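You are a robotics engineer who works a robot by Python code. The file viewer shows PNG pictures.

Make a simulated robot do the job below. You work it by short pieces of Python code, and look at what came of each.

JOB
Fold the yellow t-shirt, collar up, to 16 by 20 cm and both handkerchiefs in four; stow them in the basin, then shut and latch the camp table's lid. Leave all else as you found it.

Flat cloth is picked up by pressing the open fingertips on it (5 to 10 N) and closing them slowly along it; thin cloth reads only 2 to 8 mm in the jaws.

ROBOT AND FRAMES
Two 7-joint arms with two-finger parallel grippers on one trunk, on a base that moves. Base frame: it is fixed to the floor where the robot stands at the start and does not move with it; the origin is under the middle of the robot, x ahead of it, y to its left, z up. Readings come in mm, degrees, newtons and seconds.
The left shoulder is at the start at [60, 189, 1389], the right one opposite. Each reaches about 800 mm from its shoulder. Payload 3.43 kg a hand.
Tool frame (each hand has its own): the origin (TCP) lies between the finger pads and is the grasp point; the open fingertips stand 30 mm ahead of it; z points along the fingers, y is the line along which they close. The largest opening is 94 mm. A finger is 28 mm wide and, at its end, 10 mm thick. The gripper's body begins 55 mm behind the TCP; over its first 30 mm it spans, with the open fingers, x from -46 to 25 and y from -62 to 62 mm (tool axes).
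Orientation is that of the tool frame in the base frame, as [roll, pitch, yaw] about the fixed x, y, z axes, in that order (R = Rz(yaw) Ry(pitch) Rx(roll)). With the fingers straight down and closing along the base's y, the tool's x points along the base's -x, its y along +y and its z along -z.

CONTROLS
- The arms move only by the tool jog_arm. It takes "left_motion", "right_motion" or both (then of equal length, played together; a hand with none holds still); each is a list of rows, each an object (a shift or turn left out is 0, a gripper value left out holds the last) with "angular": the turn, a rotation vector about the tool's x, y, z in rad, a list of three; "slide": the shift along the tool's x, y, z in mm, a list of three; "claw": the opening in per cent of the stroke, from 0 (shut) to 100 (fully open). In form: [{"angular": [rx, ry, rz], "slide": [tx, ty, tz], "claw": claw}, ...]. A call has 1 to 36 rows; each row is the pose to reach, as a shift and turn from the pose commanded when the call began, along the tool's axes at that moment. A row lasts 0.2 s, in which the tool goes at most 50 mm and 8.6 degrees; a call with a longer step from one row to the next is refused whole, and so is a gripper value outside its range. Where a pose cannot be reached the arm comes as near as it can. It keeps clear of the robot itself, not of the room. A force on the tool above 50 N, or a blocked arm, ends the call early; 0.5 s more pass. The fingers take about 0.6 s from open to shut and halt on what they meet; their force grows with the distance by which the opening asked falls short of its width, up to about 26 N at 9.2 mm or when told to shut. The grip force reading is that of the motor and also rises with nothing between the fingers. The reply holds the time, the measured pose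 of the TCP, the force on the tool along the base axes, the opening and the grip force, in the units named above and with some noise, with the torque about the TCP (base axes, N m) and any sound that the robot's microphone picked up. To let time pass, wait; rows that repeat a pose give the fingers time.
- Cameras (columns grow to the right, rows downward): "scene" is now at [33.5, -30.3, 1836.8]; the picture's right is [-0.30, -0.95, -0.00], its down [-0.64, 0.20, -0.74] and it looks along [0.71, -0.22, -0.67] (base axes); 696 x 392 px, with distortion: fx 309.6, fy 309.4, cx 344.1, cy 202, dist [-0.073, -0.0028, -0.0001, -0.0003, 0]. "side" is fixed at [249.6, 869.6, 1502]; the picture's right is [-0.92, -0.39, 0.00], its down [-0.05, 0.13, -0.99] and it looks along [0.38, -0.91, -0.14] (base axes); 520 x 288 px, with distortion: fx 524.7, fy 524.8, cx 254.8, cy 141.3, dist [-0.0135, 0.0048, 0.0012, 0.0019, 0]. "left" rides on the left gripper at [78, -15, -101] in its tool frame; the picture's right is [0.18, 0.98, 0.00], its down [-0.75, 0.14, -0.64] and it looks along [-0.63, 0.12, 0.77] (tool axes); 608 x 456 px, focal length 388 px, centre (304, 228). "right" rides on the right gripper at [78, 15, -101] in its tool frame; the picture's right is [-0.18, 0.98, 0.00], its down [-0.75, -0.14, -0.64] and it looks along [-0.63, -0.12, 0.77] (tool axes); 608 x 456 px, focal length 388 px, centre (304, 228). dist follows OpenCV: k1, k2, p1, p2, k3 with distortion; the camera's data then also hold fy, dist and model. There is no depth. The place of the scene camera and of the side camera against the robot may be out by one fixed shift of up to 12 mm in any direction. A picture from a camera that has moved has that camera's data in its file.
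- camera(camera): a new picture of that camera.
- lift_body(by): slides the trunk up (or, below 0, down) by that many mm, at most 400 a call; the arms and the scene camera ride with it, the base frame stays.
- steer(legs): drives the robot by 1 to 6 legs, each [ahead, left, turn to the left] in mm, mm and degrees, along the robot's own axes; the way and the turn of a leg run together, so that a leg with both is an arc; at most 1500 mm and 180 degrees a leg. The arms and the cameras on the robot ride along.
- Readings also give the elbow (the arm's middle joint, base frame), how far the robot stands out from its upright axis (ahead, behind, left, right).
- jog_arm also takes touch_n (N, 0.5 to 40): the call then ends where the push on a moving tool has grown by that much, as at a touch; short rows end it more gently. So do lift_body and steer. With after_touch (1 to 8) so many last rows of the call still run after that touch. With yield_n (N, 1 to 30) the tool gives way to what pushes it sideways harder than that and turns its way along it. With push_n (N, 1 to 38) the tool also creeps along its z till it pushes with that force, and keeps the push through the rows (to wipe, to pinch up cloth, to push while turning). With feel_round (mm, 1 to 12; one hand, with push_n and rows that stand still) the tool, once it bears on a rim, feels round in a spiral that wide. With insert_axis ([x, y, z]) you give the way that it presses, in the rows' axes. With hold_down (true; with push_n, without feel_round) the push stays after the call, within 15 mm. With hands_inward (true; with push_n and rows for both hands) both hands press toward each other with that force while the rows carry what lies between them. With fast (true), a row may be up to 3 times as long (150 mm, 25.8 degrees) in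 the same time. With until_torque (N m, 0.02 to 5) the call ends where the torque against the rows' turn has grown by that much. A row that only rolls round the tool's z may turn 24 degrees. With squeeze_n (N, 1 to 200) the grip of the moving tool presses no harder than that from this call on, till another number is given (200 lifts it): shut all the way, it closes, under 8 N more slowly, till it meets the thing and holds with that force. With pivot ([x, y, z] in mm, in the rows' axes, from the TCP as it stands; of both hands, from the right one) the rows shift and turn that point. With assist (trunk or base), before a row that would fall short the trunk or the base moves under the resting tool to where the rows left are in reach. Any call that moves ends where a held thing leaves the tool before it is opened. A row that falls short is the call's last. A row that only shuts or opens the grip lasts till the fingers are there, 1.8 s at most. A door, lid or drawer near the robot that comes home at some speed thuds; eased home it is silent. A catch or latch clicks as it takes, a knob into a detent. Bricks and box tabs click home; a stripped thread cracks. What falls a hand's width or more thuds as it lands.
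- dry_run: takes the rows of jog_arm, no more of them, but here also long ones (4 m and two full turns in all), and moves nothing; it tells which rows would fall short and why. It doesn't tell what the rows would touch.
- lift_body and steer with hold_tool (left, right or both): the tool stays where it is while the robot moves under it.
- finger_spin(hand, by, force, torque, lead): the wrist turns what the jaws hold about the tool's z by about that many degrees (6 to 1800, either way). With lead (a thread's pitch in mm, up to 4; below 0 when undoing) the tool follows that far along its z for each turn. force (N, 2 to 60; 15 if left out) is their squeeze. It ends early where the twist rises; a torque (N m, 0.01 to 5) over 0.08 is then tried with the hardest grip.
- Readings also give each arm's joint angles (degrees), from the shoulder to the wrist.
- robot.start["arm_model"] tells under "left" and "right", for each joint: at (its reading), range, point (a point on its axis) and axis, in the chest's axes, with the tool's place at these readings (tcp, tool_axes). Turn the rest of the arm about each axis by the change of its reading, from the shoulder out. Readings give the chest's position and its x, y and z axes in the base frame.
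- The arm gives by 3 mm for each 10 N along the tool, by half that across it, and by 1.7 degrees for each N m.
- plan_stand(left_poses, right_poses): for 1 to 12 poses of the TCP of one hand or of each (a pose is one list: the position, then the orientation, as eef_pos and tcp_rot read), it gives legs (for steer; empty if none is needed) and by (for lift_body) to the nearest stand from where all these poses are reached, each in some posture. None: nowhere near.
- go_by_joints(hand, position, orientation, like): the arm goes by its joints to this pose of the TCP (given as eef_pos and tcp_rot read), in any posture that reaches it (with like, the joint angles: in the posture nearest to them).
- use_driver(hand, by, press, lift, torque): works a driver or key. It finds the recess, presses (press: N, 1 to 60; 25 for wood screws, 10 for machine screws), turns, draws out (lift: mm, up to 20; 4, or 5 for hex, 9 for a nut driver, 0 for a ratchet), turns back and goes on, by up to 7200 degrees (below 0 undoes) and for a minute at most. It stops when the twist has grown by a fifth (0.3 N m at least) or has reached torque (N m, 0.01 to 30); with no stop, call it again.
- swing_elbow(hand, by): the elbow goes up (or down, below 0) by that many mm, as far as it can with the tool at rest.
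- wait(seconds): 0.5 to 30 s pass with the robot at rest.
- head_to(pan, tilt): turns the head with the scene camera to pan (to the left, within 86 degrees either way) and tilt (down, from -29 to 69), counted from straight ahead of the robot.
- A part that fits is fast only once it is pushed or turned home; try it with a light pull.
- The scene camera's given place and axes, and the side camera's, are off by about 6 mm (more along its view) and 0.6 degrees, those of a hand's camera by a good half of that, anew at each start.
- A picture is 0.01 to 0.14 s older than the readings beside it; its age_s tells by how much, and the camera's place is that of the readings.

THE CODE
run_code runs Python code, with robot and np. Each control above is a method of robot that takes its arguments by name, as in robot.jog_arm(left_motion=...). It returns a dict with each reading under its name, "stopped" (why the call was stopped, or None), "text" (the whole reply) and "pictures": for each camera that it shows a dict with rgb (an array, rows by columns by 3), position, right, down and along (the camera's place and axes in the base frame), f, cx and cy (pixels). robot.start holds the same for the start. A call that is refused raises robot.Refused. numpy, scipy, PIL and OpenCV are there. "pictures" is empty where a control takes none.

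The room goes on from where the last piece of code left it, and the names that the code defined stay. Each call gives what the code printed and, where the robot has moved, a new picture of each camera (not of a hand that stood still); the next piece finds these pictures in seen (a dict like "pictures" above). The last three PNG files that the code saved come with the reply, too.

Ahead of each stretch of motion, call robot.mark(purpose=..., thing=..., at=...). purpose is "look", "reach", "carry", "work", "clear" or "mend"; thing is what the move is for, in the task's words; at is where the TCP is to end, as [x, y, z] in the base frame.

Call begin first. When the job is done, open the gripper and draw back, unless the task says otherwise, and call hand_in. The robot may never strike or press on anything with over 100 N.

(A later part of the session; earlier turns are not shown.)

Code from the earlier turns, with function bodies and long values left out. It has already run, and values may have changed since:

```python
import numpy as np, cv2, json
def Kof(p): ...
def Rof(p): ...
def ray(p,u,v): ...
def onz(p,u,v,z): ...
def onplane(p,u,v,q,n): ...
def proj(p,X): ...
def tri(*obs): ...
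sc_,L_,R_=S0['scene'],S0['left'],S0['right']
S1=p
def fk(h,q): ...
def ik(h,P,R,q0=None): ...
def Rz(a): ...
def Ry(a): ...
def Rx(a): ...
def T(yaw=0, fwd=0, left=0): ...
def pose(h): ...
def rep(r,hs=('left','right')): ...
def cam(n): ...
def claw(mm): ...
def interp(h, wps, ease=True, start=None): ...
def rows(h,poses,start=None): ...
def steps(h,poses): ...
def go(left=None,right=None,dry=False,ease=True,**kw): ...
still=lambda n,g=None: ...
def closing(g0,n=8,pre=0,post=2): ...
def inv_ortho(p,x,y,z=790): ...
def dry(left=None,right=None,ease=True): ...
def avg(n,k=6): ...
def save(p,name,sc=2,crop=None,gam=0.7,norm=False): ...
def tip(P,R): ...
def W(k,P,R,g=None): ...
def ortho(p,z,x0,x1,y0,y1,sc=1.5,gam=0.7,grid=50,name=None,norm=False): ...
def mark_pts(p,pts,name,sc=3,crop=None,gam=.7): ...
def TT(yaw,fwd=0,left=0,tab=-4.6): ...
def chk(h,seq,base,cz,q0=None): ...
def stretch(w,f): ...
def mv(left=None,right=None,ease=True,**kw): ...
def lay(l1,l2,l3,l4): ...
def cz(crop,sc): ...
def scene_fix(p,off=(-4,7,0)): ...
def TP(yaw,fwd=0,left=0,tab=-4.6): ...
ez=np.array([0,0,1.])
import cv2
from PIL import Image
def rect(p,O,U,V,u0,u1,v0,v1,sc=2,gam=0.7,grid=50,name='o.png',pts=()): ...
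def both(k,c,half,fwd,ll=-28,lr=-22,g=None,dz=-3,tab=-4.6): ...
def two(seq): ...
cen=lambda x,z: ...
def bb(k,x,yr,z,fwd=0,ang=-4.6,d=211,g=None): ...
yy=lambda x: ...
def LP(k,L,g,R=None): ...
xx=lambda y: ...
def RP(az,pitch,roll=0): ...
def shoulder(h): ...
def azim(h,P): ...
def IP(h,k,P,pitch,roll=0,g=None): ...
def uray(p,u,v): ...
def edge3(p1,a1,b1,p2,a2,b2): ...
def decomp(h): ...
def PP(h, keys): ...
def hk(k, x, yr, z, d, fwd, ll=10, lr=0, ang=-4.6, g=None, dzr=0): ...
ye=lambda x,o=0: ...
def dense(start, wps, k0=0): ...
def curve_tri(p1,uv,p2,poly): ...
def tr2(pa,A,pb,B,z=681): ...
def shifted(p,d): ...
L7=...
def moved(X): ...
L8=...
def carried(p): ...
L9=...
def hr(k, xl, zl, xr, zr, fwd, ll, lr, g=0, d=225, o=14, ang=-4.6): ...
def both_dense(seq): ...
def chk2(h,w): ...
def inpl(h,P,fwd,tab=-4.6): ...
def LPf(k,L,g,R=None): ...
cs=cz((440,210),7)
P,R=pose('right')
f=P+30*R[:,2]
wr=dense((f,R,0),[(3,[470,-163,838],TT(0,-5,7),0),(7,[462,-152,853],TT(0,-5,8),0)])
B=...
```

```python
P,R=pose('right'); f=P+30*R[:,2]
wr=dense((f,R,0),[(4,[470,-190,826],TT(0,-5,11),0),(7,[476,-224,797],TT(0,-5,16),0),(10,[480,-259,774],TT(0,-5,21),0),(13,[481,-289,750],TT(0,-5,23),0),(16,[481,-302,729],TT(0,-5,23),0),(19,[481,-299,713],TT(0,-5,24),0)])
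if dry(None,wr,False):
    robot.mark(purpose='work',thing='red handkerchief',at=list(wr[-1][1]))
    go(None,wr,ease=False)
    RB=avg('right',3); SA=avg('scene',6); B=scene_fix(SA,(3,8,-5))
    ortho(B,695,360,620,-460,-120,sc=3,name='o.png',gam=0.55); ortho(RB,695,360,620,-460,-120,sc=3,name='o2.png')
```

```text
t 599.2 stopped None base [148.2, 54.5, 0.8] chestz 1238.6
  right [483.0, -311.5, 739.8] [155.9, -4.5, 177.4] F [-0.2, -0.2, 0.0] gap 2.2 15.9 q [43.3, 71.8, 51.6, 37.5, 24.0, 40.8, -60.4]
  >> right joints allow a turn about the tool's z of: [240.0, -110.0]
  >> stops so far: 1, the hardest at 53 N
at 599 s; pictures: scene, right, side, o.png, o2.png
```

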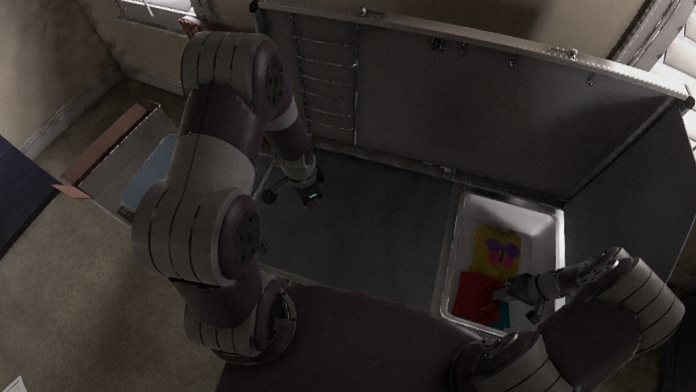

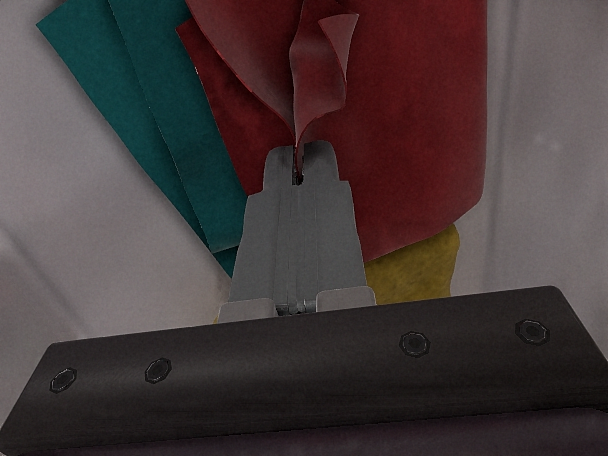

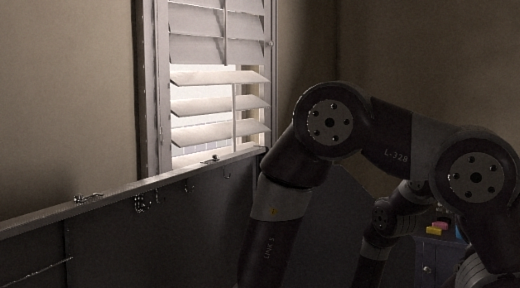

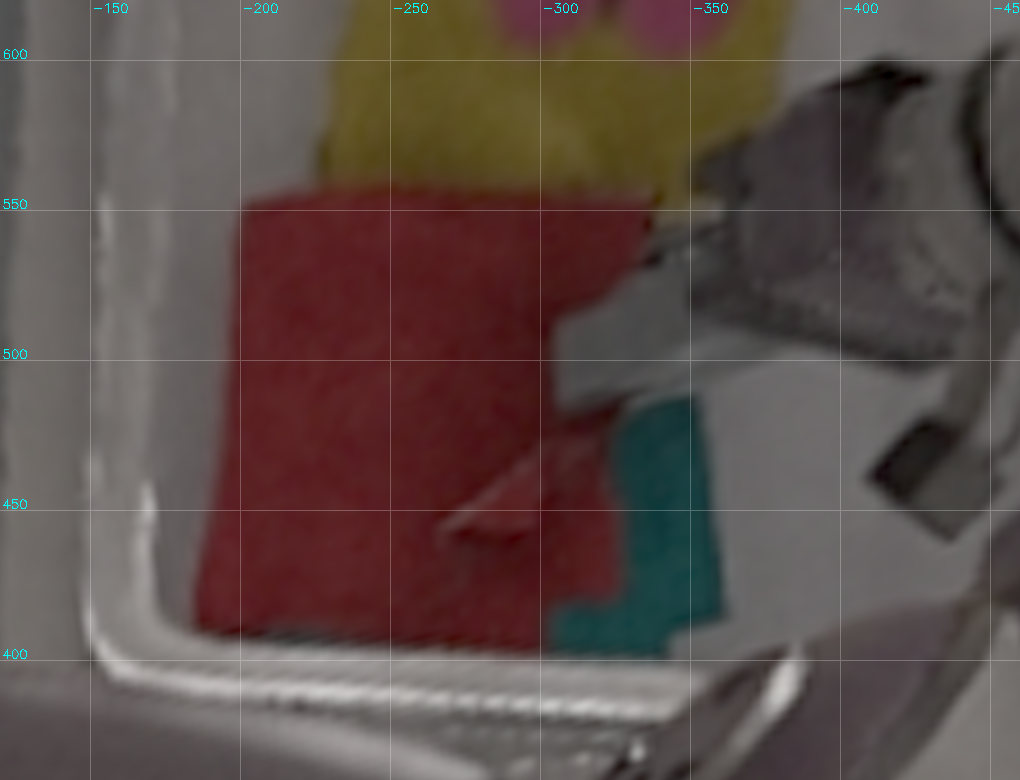

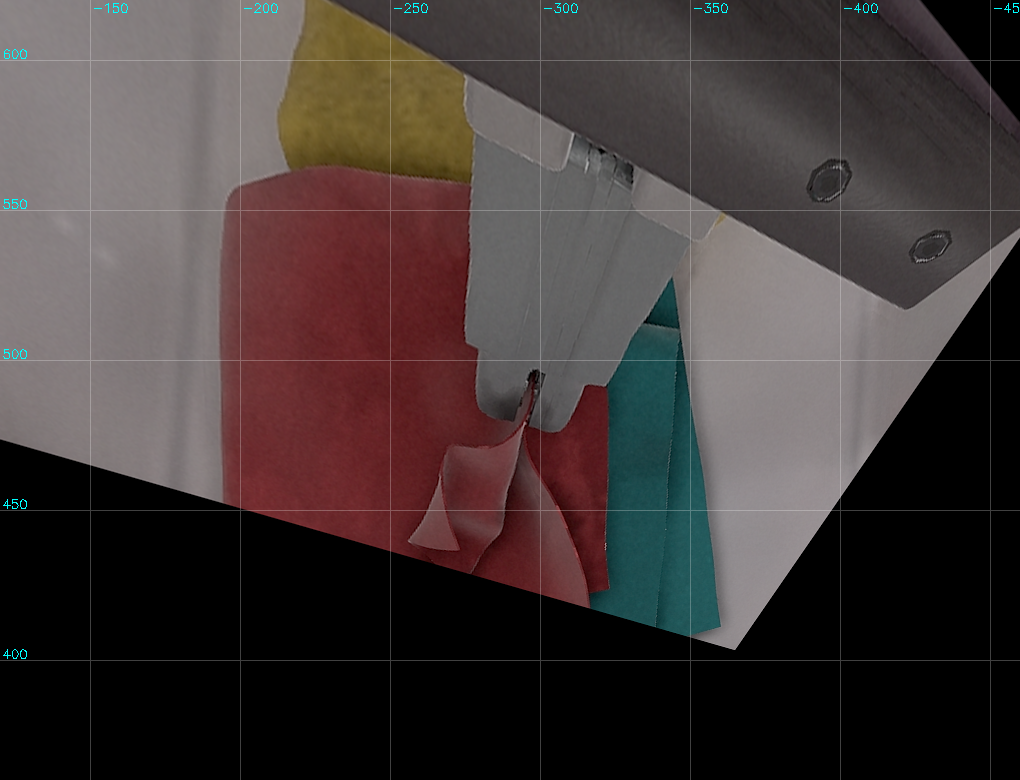

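```python
P,R=pose('right'); f=P+30*R[:,2]; z=R[:,2]
robot.mark(purpose='clear',thing='red handkerchief',at=[478,-300,810])
w=dense((f,R,2),[(2,f+[0,-2,0],R,14),(4,f+[0,-4,0]-4*z,R,18),(8,f+[0,-6,0]-34*z,R,18),(13,[478,-295,782],TT(0,-5,8),14)])
if dry(None,w,False): go(None,w,ease=False)
RB=avg('right',3); SA=avg('scene',6); B=scene_fix(SA,(3,8,-5))
ortho(B,697,360,620,-460,-120,sc=3,name='o.png',gam=0.55); ortho(RB,697,360,620,-460,-120,sc=3,name='o2.png')
```

```text
t 602.5 stopped None base [148.2, 54.5, 0.8] chestz 1238.4
  right [480.3, -298.4, 812.5] [172.2, -5.2, 175.8] F [-0.2, -0.1, 0.0] gap 14.6 0.1 q [34.8, 43.9, 64.1, 59.0, 11.6, 21.7, -40.7]
  >> right joints allow a turn about the tool's z of: [220.0, -130.0]
  >> stops so far: 1, the hardest at 53 N
at 602 s; pictures: scene, right, side, o.png, o2.png
```

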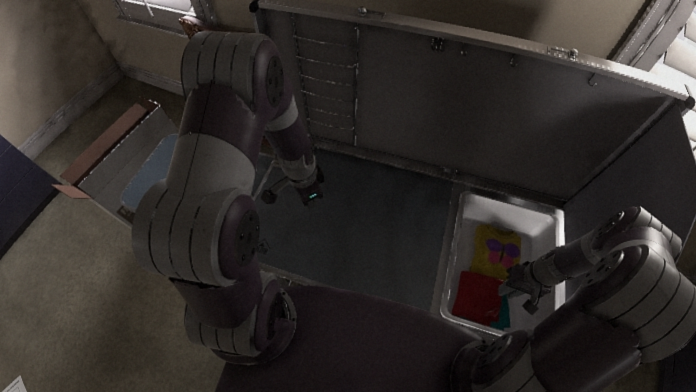

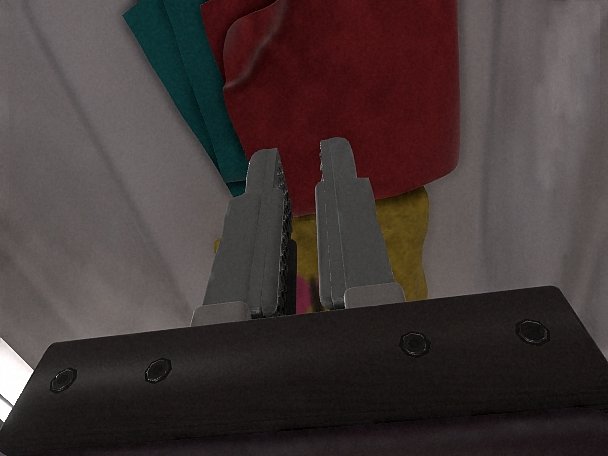

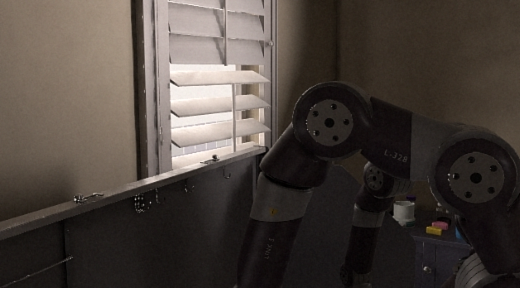

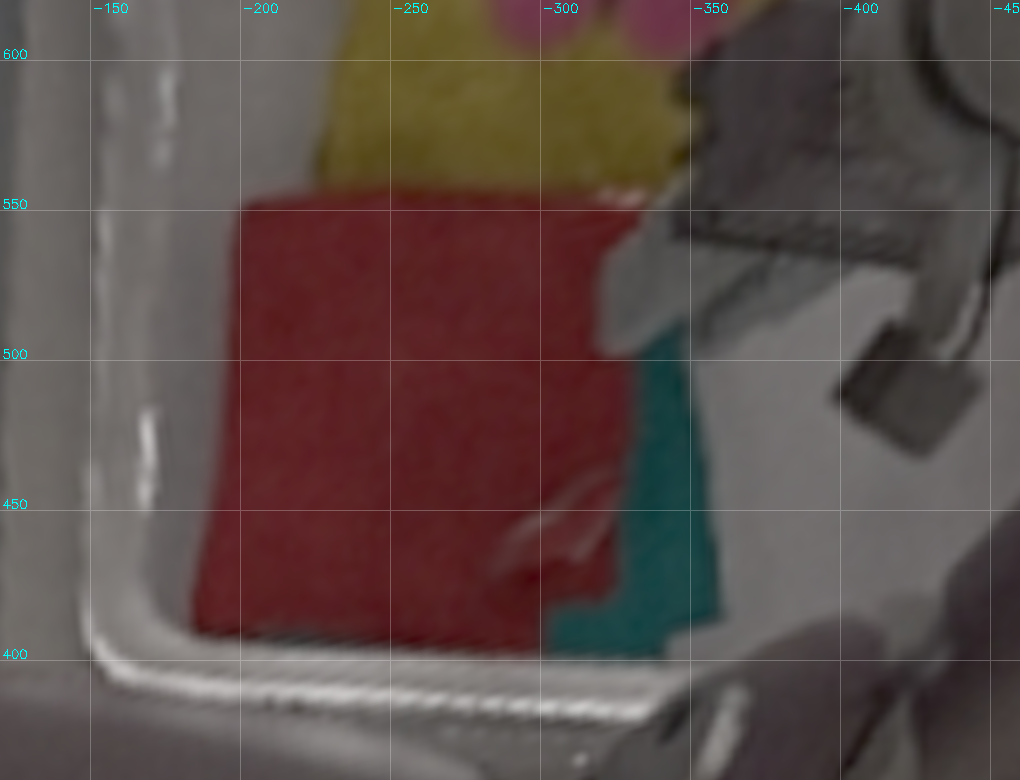

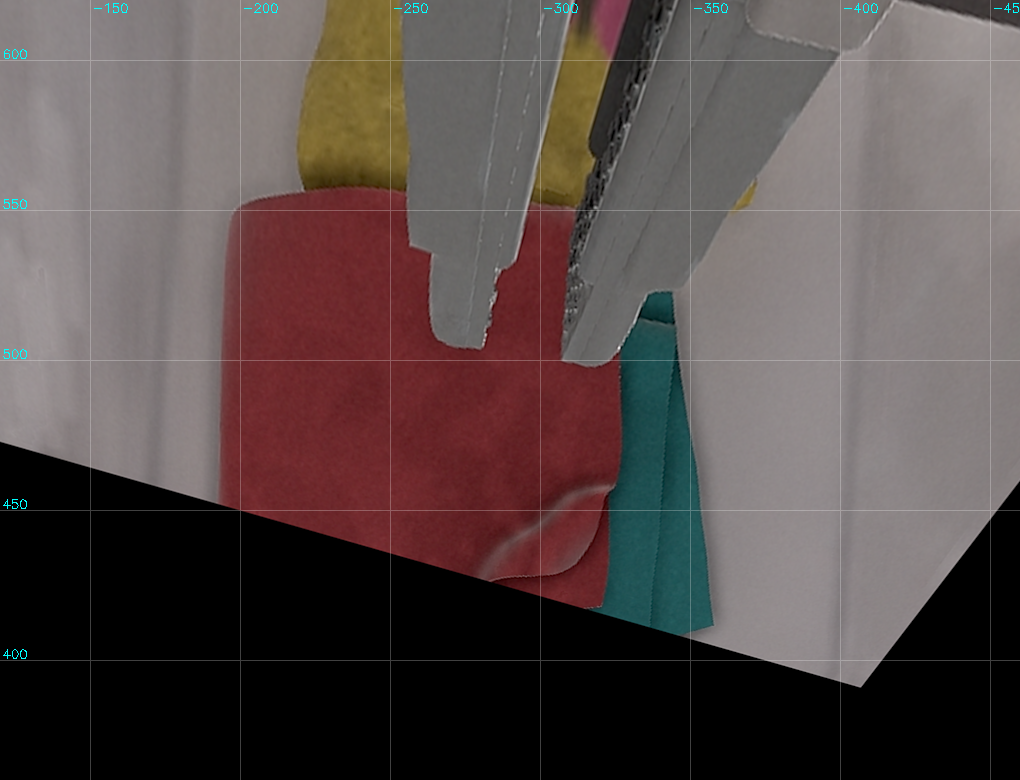

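```python
save(RB,'b.png',6,crop=(170,0,330,130),gam=0.55)
save(SA,'s.png',2,gam=0.5)
SD=avg('side',6); save(SD,'sd.png',3,gam=0.5)
```

```text
at 602 s; pictures: b.png, s.png, sd.png
```

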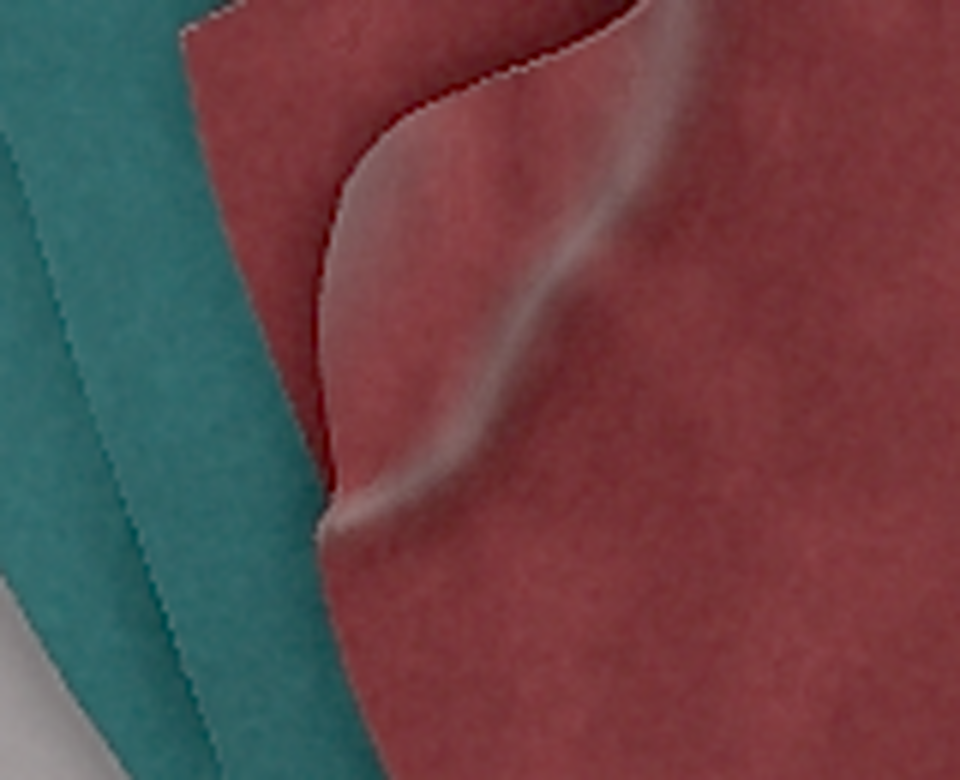

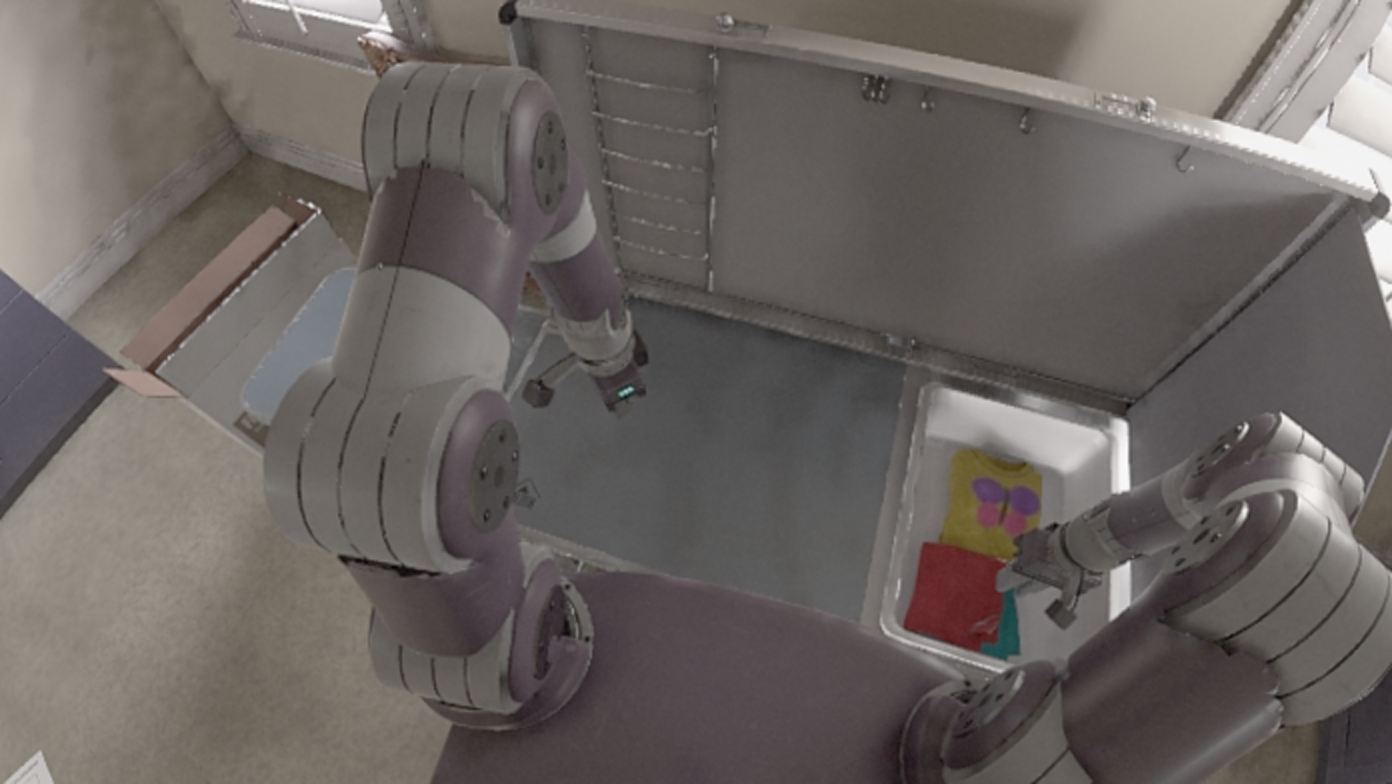

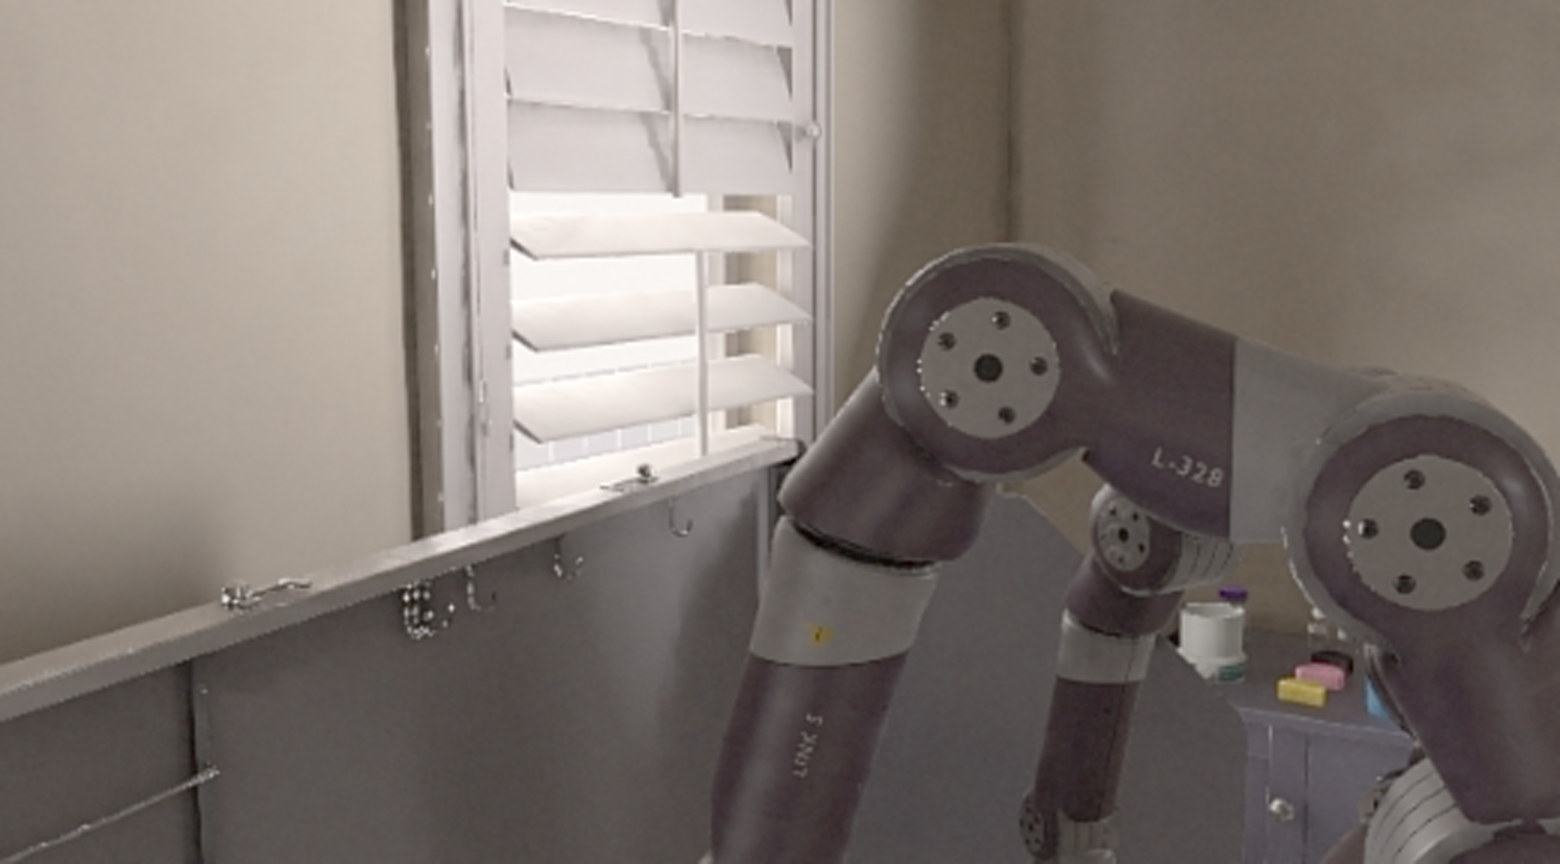

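```python
save(L8,'a.png',7,crop=(490,0,608,170),gam=0.6)
save(L7,'b.png',7,crop=(50,0,190,150),gam=0.6)
save(L9,'c.png',7,crop=(370,180,530,320),gam=0.6)
```

```text
at 602 s; pictures: a.png, b.png, c.png
```

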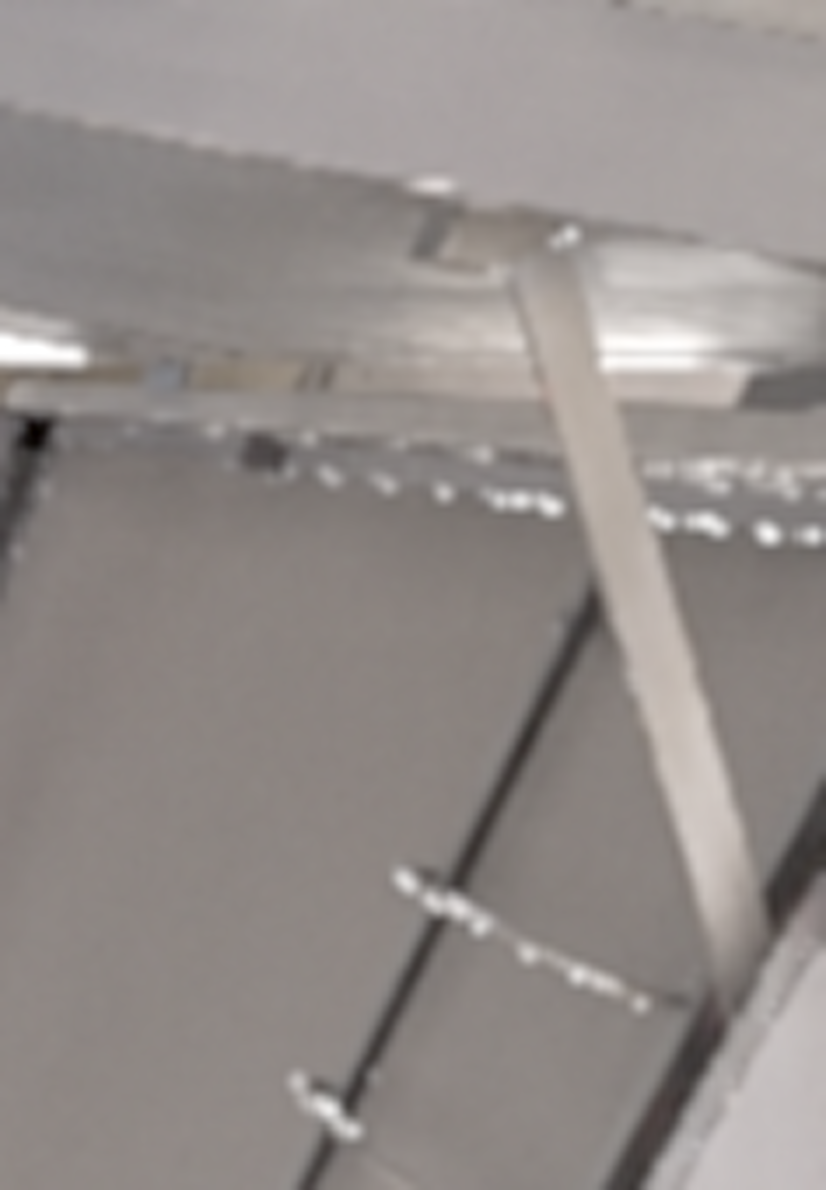

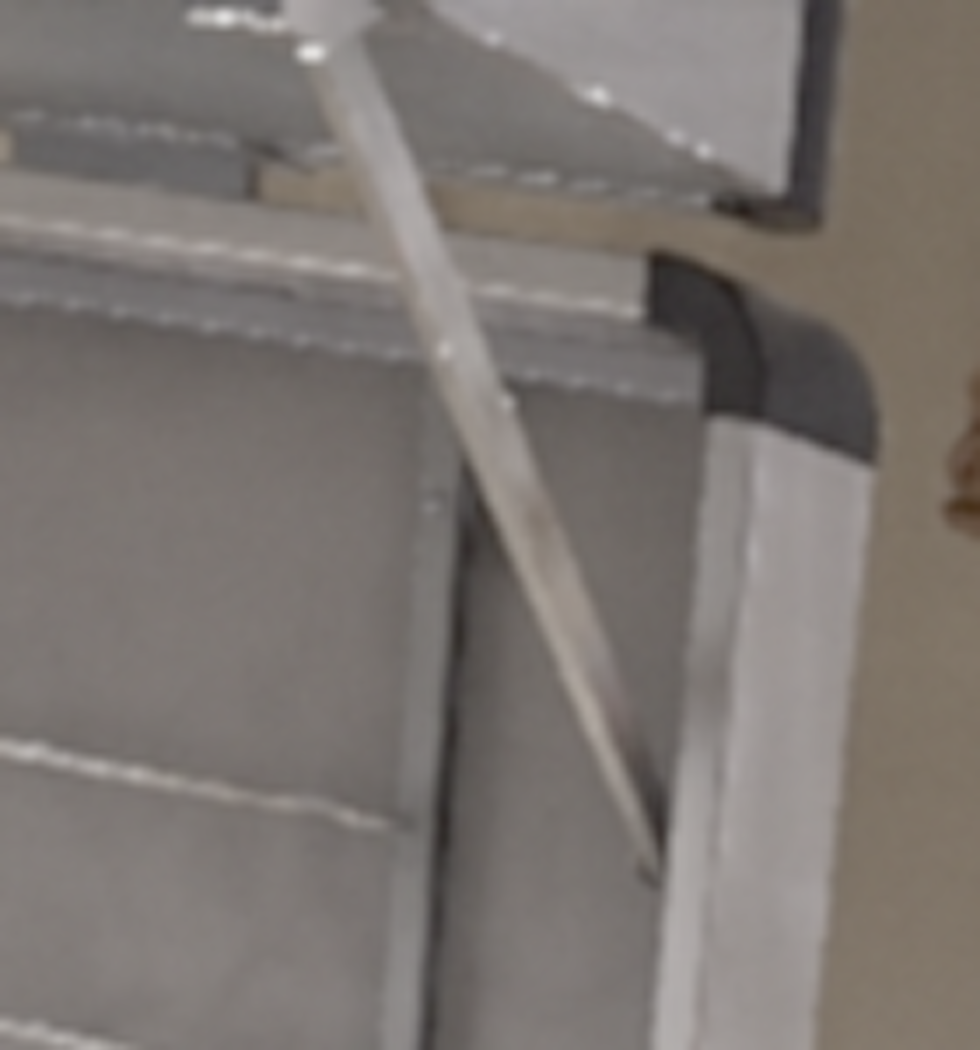

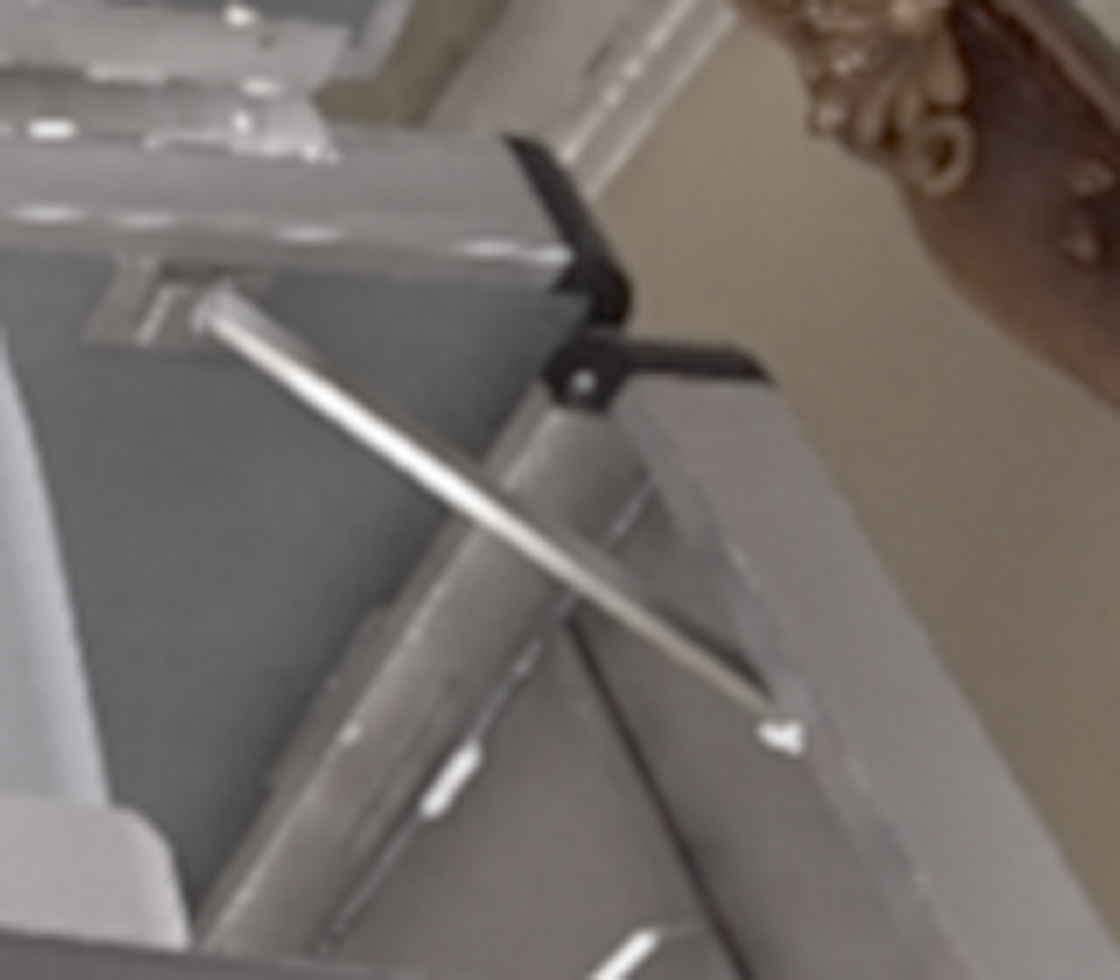

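```python
cands=[]
for n,v in list(globals().items()):
    if isinstance(v,dict):
        if 'rgb' in v and 'position' in v: cands.append((n,v))
        else:
            for k,x in v.items():
                if isinstance(x,dict) and 'rgb' in x and 'position' in x: cands.append((f'{n}[{k}]',x))
for k,x in robot.start['pictures'].items(): cands.append((f'start[{k}]',x))
def vis(p,X):
    X=np.array(X,float); d=(X-p['position'])@np.array(p['along']); uv=proj(p,X[None])[0]; h,w=p['rgb'].shape[:2]
    return d>0 and 0<uv[0]<w and 0<uv[1]<h, np.round(uv), round(np.linalg.norm(X-p['position']))
for n,p in cands:
    a=vis(p,[385,-465,810])
    if a[0]: print(n,p['rgb'].shape[:2],np.round(p['position']),a[1:],)
save(robot.start['pictures']['scene'],'s.png',2,gam=0.55)
```

```text
seen[scene] (392, 696) [ 163.   74. 1660.] (array([563., 339.]), 1030)
s (392, 696) [ 155.  352. 1656.] (array([654., 352.]), 1198)
p[scene] (392, 696) [  34.  -30. 1837.] (array([434., 333.]), 1169)
p[right] (456, 608) [ 229. -268. 1410.] (array([195.,  73.]), 651)
S0[scene] (392, 696) [  34.  -30. 1837.] (array([434., 333.]), 1169)
S0[right] (456, 608) [ 229. -268. 1410.] (array([195.,  73.]), 651)
sc_ (392, 696) [  34.  -30. 1837.] (array([434., 333.]), 1169)
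R_ (456, 608) [ 229. -268. 1410.] (array([195.,  73.]), 651)
S1 (392, 696) [  14.   18. 1810.] (array([516., 292.]), 1171)
S2[scene] (392, 696) [ 104.  226. 1660.] (array([613., 327.]), 1131)
S3[scene] (392, 696) [ 107.  227. 1660.] (array([613., 327.]), 1131)
Sh[scene] (392, 696) [ 104.  227. 1657.] (array([614., 326.]), 1129)
Sh[left] (456, 608) [ 337.  438. 1239.] (array([250., 405.]), 1001)
A (392, 696) [ 158.   82. 1645.] (array([568., 334.]), 1024)
H1[scene] (392, 696) [ 156.  310. 1658.] (array([641., 350.]), 1171)
B (392, 696) [ 166.   82. 1654.] (array([567., 340.]), 1030)
l (456, 608) [ 630.  342. 1003.] (array([107., 367.]), 865)
C[scene] (392, 696) [ 157.  306. 1658.] (array([641., 350.]), 1168)
C[left] (456, 608) [ 630.  342. 1003.] (array([107., 367.]), 865)
sc (392, 696) [ 156.   77. 1656.] (array([564., 334.]), 1030)
K[scene] (392, 696) [ 156.  353. 1656.] (array([654., 352.]), 1199)
N[scene] (392, 696) [ 156.  352. 1656.] (array([654., 352.]), 1198)
sa (392, 696) [ 153.   83. 1651.] (array([567., 333.]), 1031)
sr (392, 696) [ 159.   86. 1645.] (array([569., 335.]), 1026)
Sf (392, 696) [ 158.   82. 1645.] (array([568., 334.]), 1024)
TEAL_S (392, 696) [ 156.   74. 1650.] (array([564., 333.]), 1024)
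L8 (456, 608) [ 610. 1078.  846.] (array([371.,  27.]), 1560)
L9 (456, 608) [ 471.  898. 1238.] (array([198., 444.]), 1431)
SA (392, 696) [ 163.   74. 1660.] (array([563., 339.]), 1030)
start[scene] (392, 696) [  34.  -30. 1837.] (array([434., 333.]), 1169)
start[right] (456, 608) [ 229. -268. 1410.] (array([195.,  73.]), 651)
at 602 s; pictures: s.png
```

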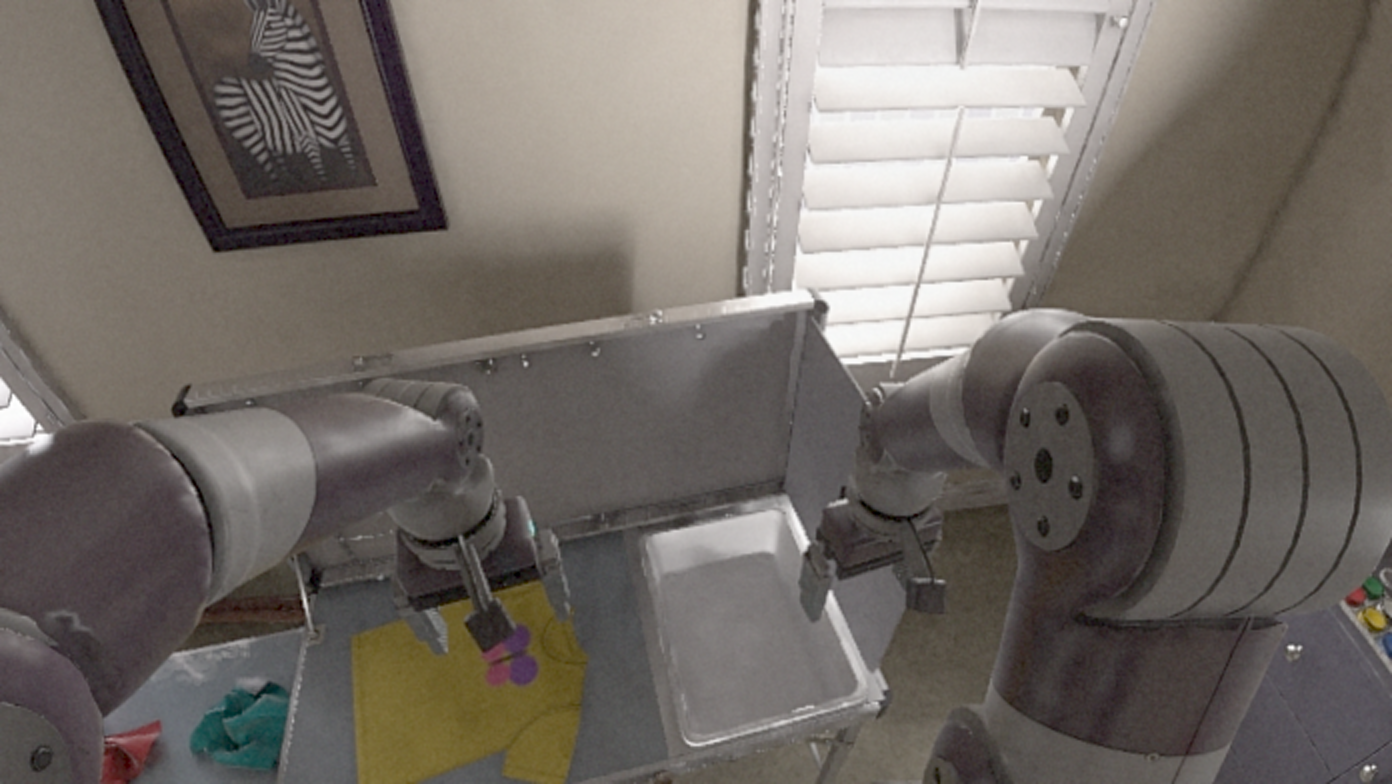

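```python
save(R_,'a.png',2,gam=0.55)
save(R_,'b.png',7,crop=(120,10,280,150),gam=0.55)
save(S1,'s.png',5,crop=(400,60,620,340),gam=0.5)
```

```text
at 602 s; pictures: a.png, b.png, s.png
```

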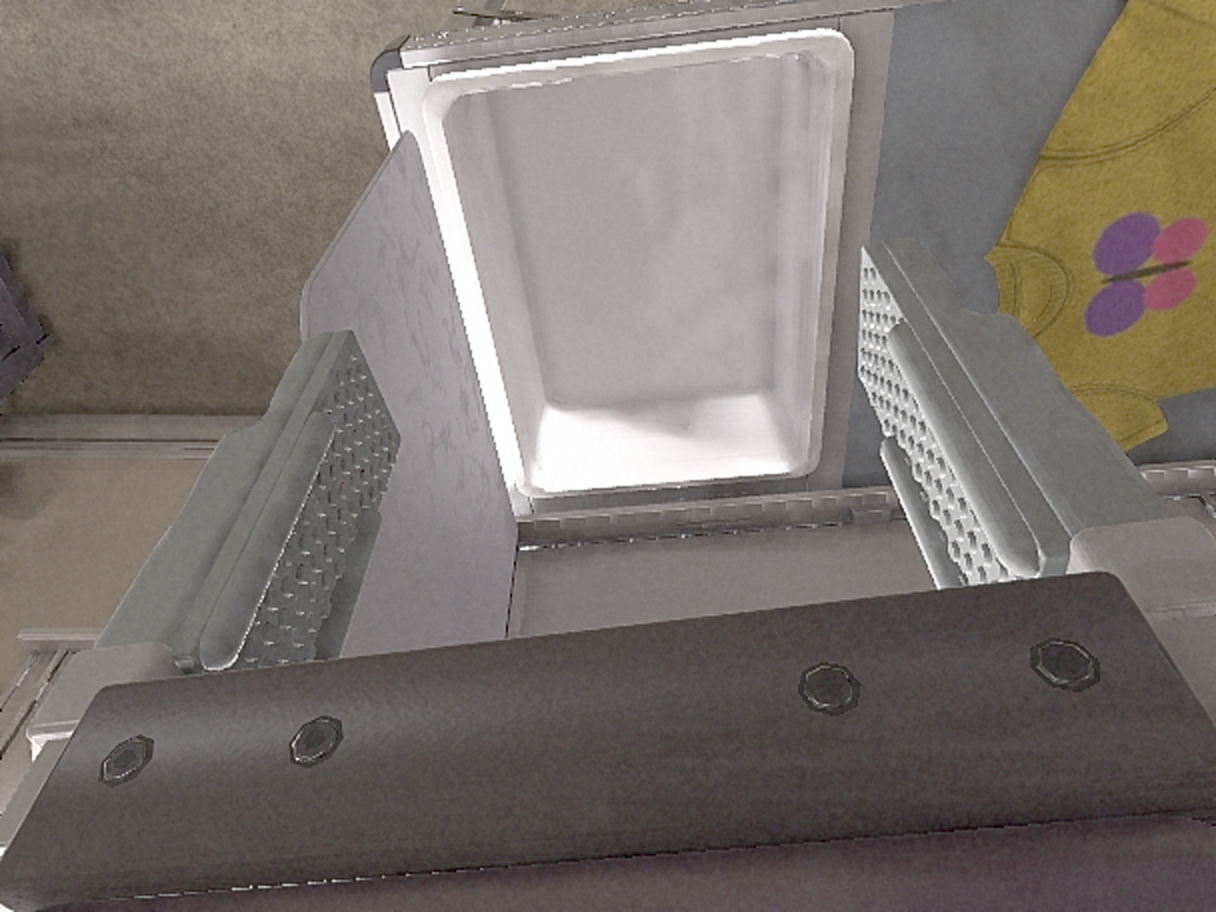

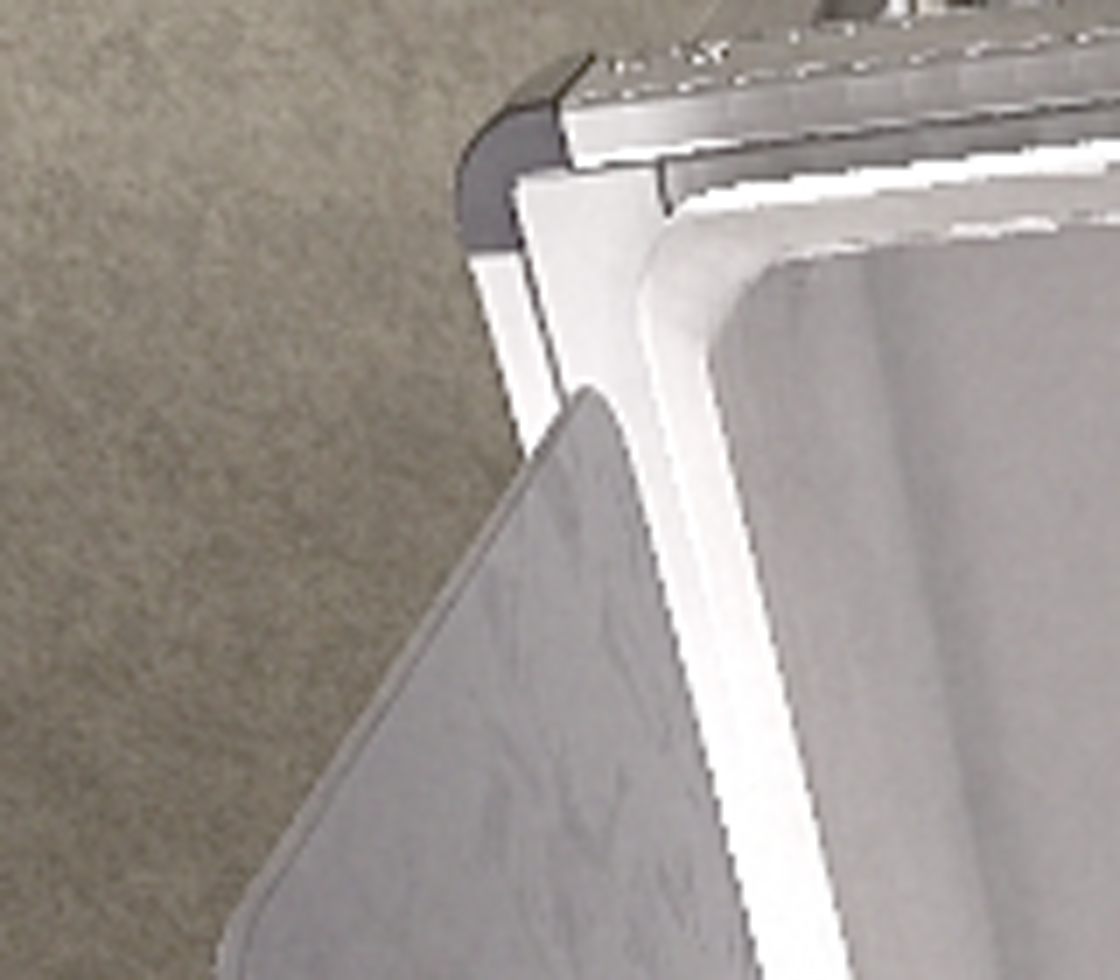

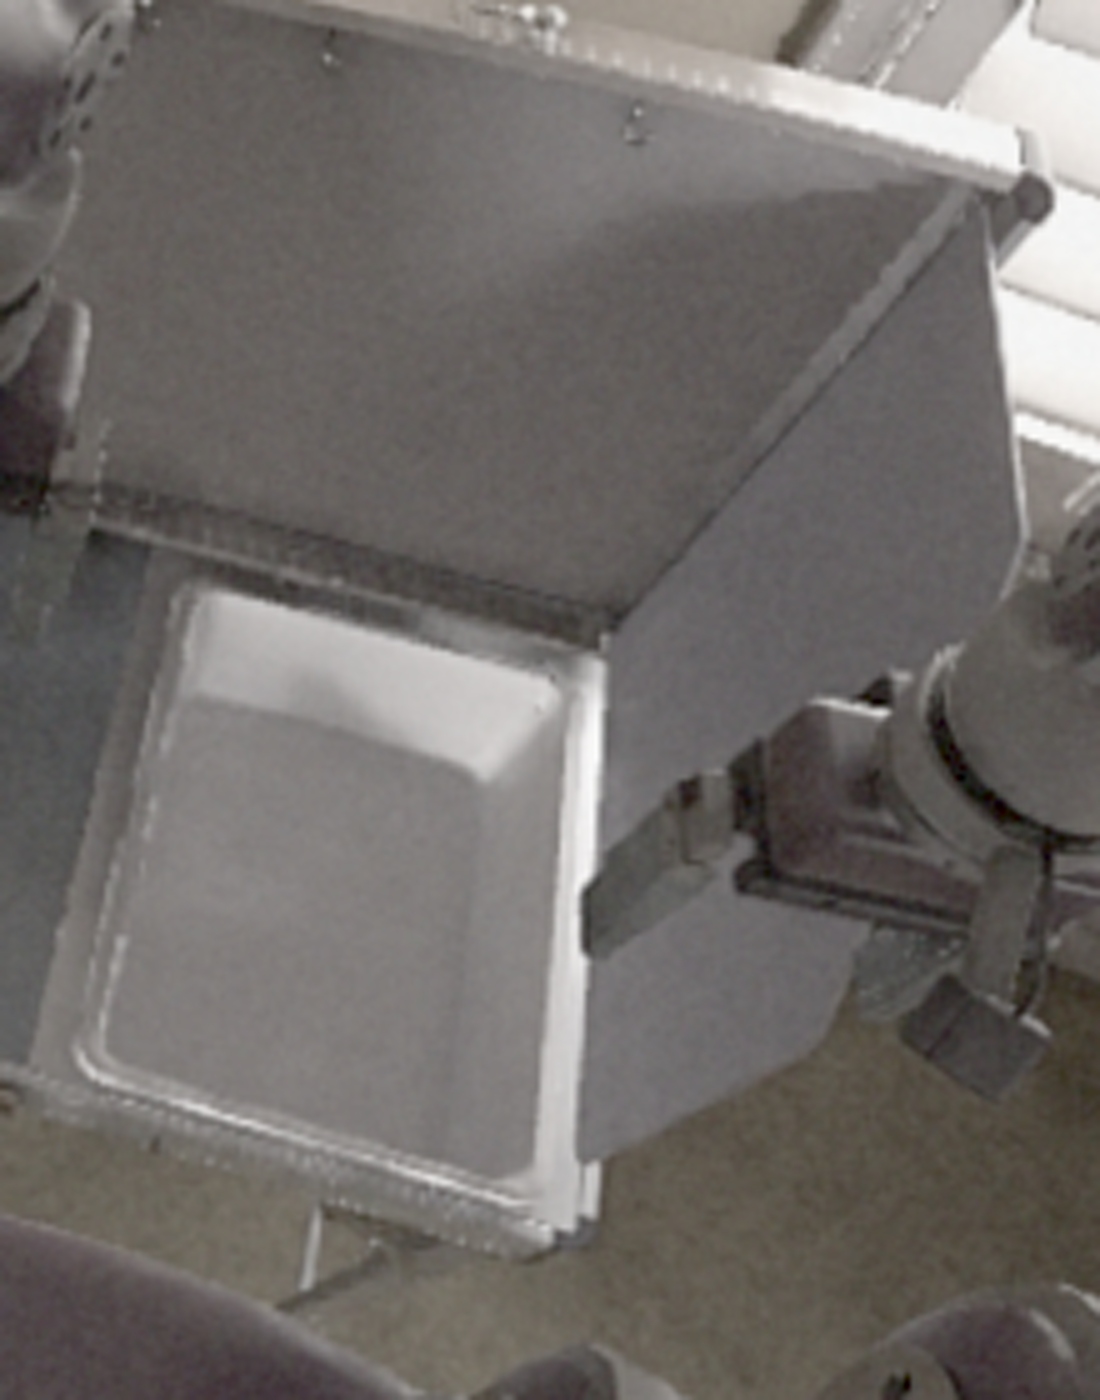

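```python
s0=robot.start['pictures']['side']
a=np.array(s0['rgb']).astype(np.float32); b=np.array(SD['rgb']).astype(np.float32)
def g(x): return (np.clip(x/255,0,1)**0.5*255).astype(np.uint8)
im=np.vstack([g(a)[130:288,0:300],g(b)[130:288,0:300]])
Image.fromarray(im).resize((1200,im.shape[0]*4),Image.BICUBIC).save('sd.png')
for name,(x0,y0,x1,y1) in {'latchL':(65,185,110,210),'latchR':(195,148,228,170),'window':(165,20,270,110),'ladder':(20,225,80,285)}.items():
    t=cv2.cvtColor(g(a),cv2.COLOR_RGB2GRAY)[y0:y1,x0:x1]; s_=cv2.cvtColor(g(b),cv2.COLOR_RGB2GRAY)[max(0,y0-10):y1+10,max(0,x0-12):x1+12]
    m=cv2.matchTemplate(s_,t,cv2.TM_CCOEFF_NORMED); j=np.unravel_index(m.argmax(),m.shape); print(name,j[1]-min(12,x0),j[0]-min(10,y0),round(float(m.max()),2))
```

```text
latchL 5 0 0.86
latchR 1 0 0.97
window 0 0 0.99
ladder 4 2 0.83
at 602 s; pictures: sd.png
```

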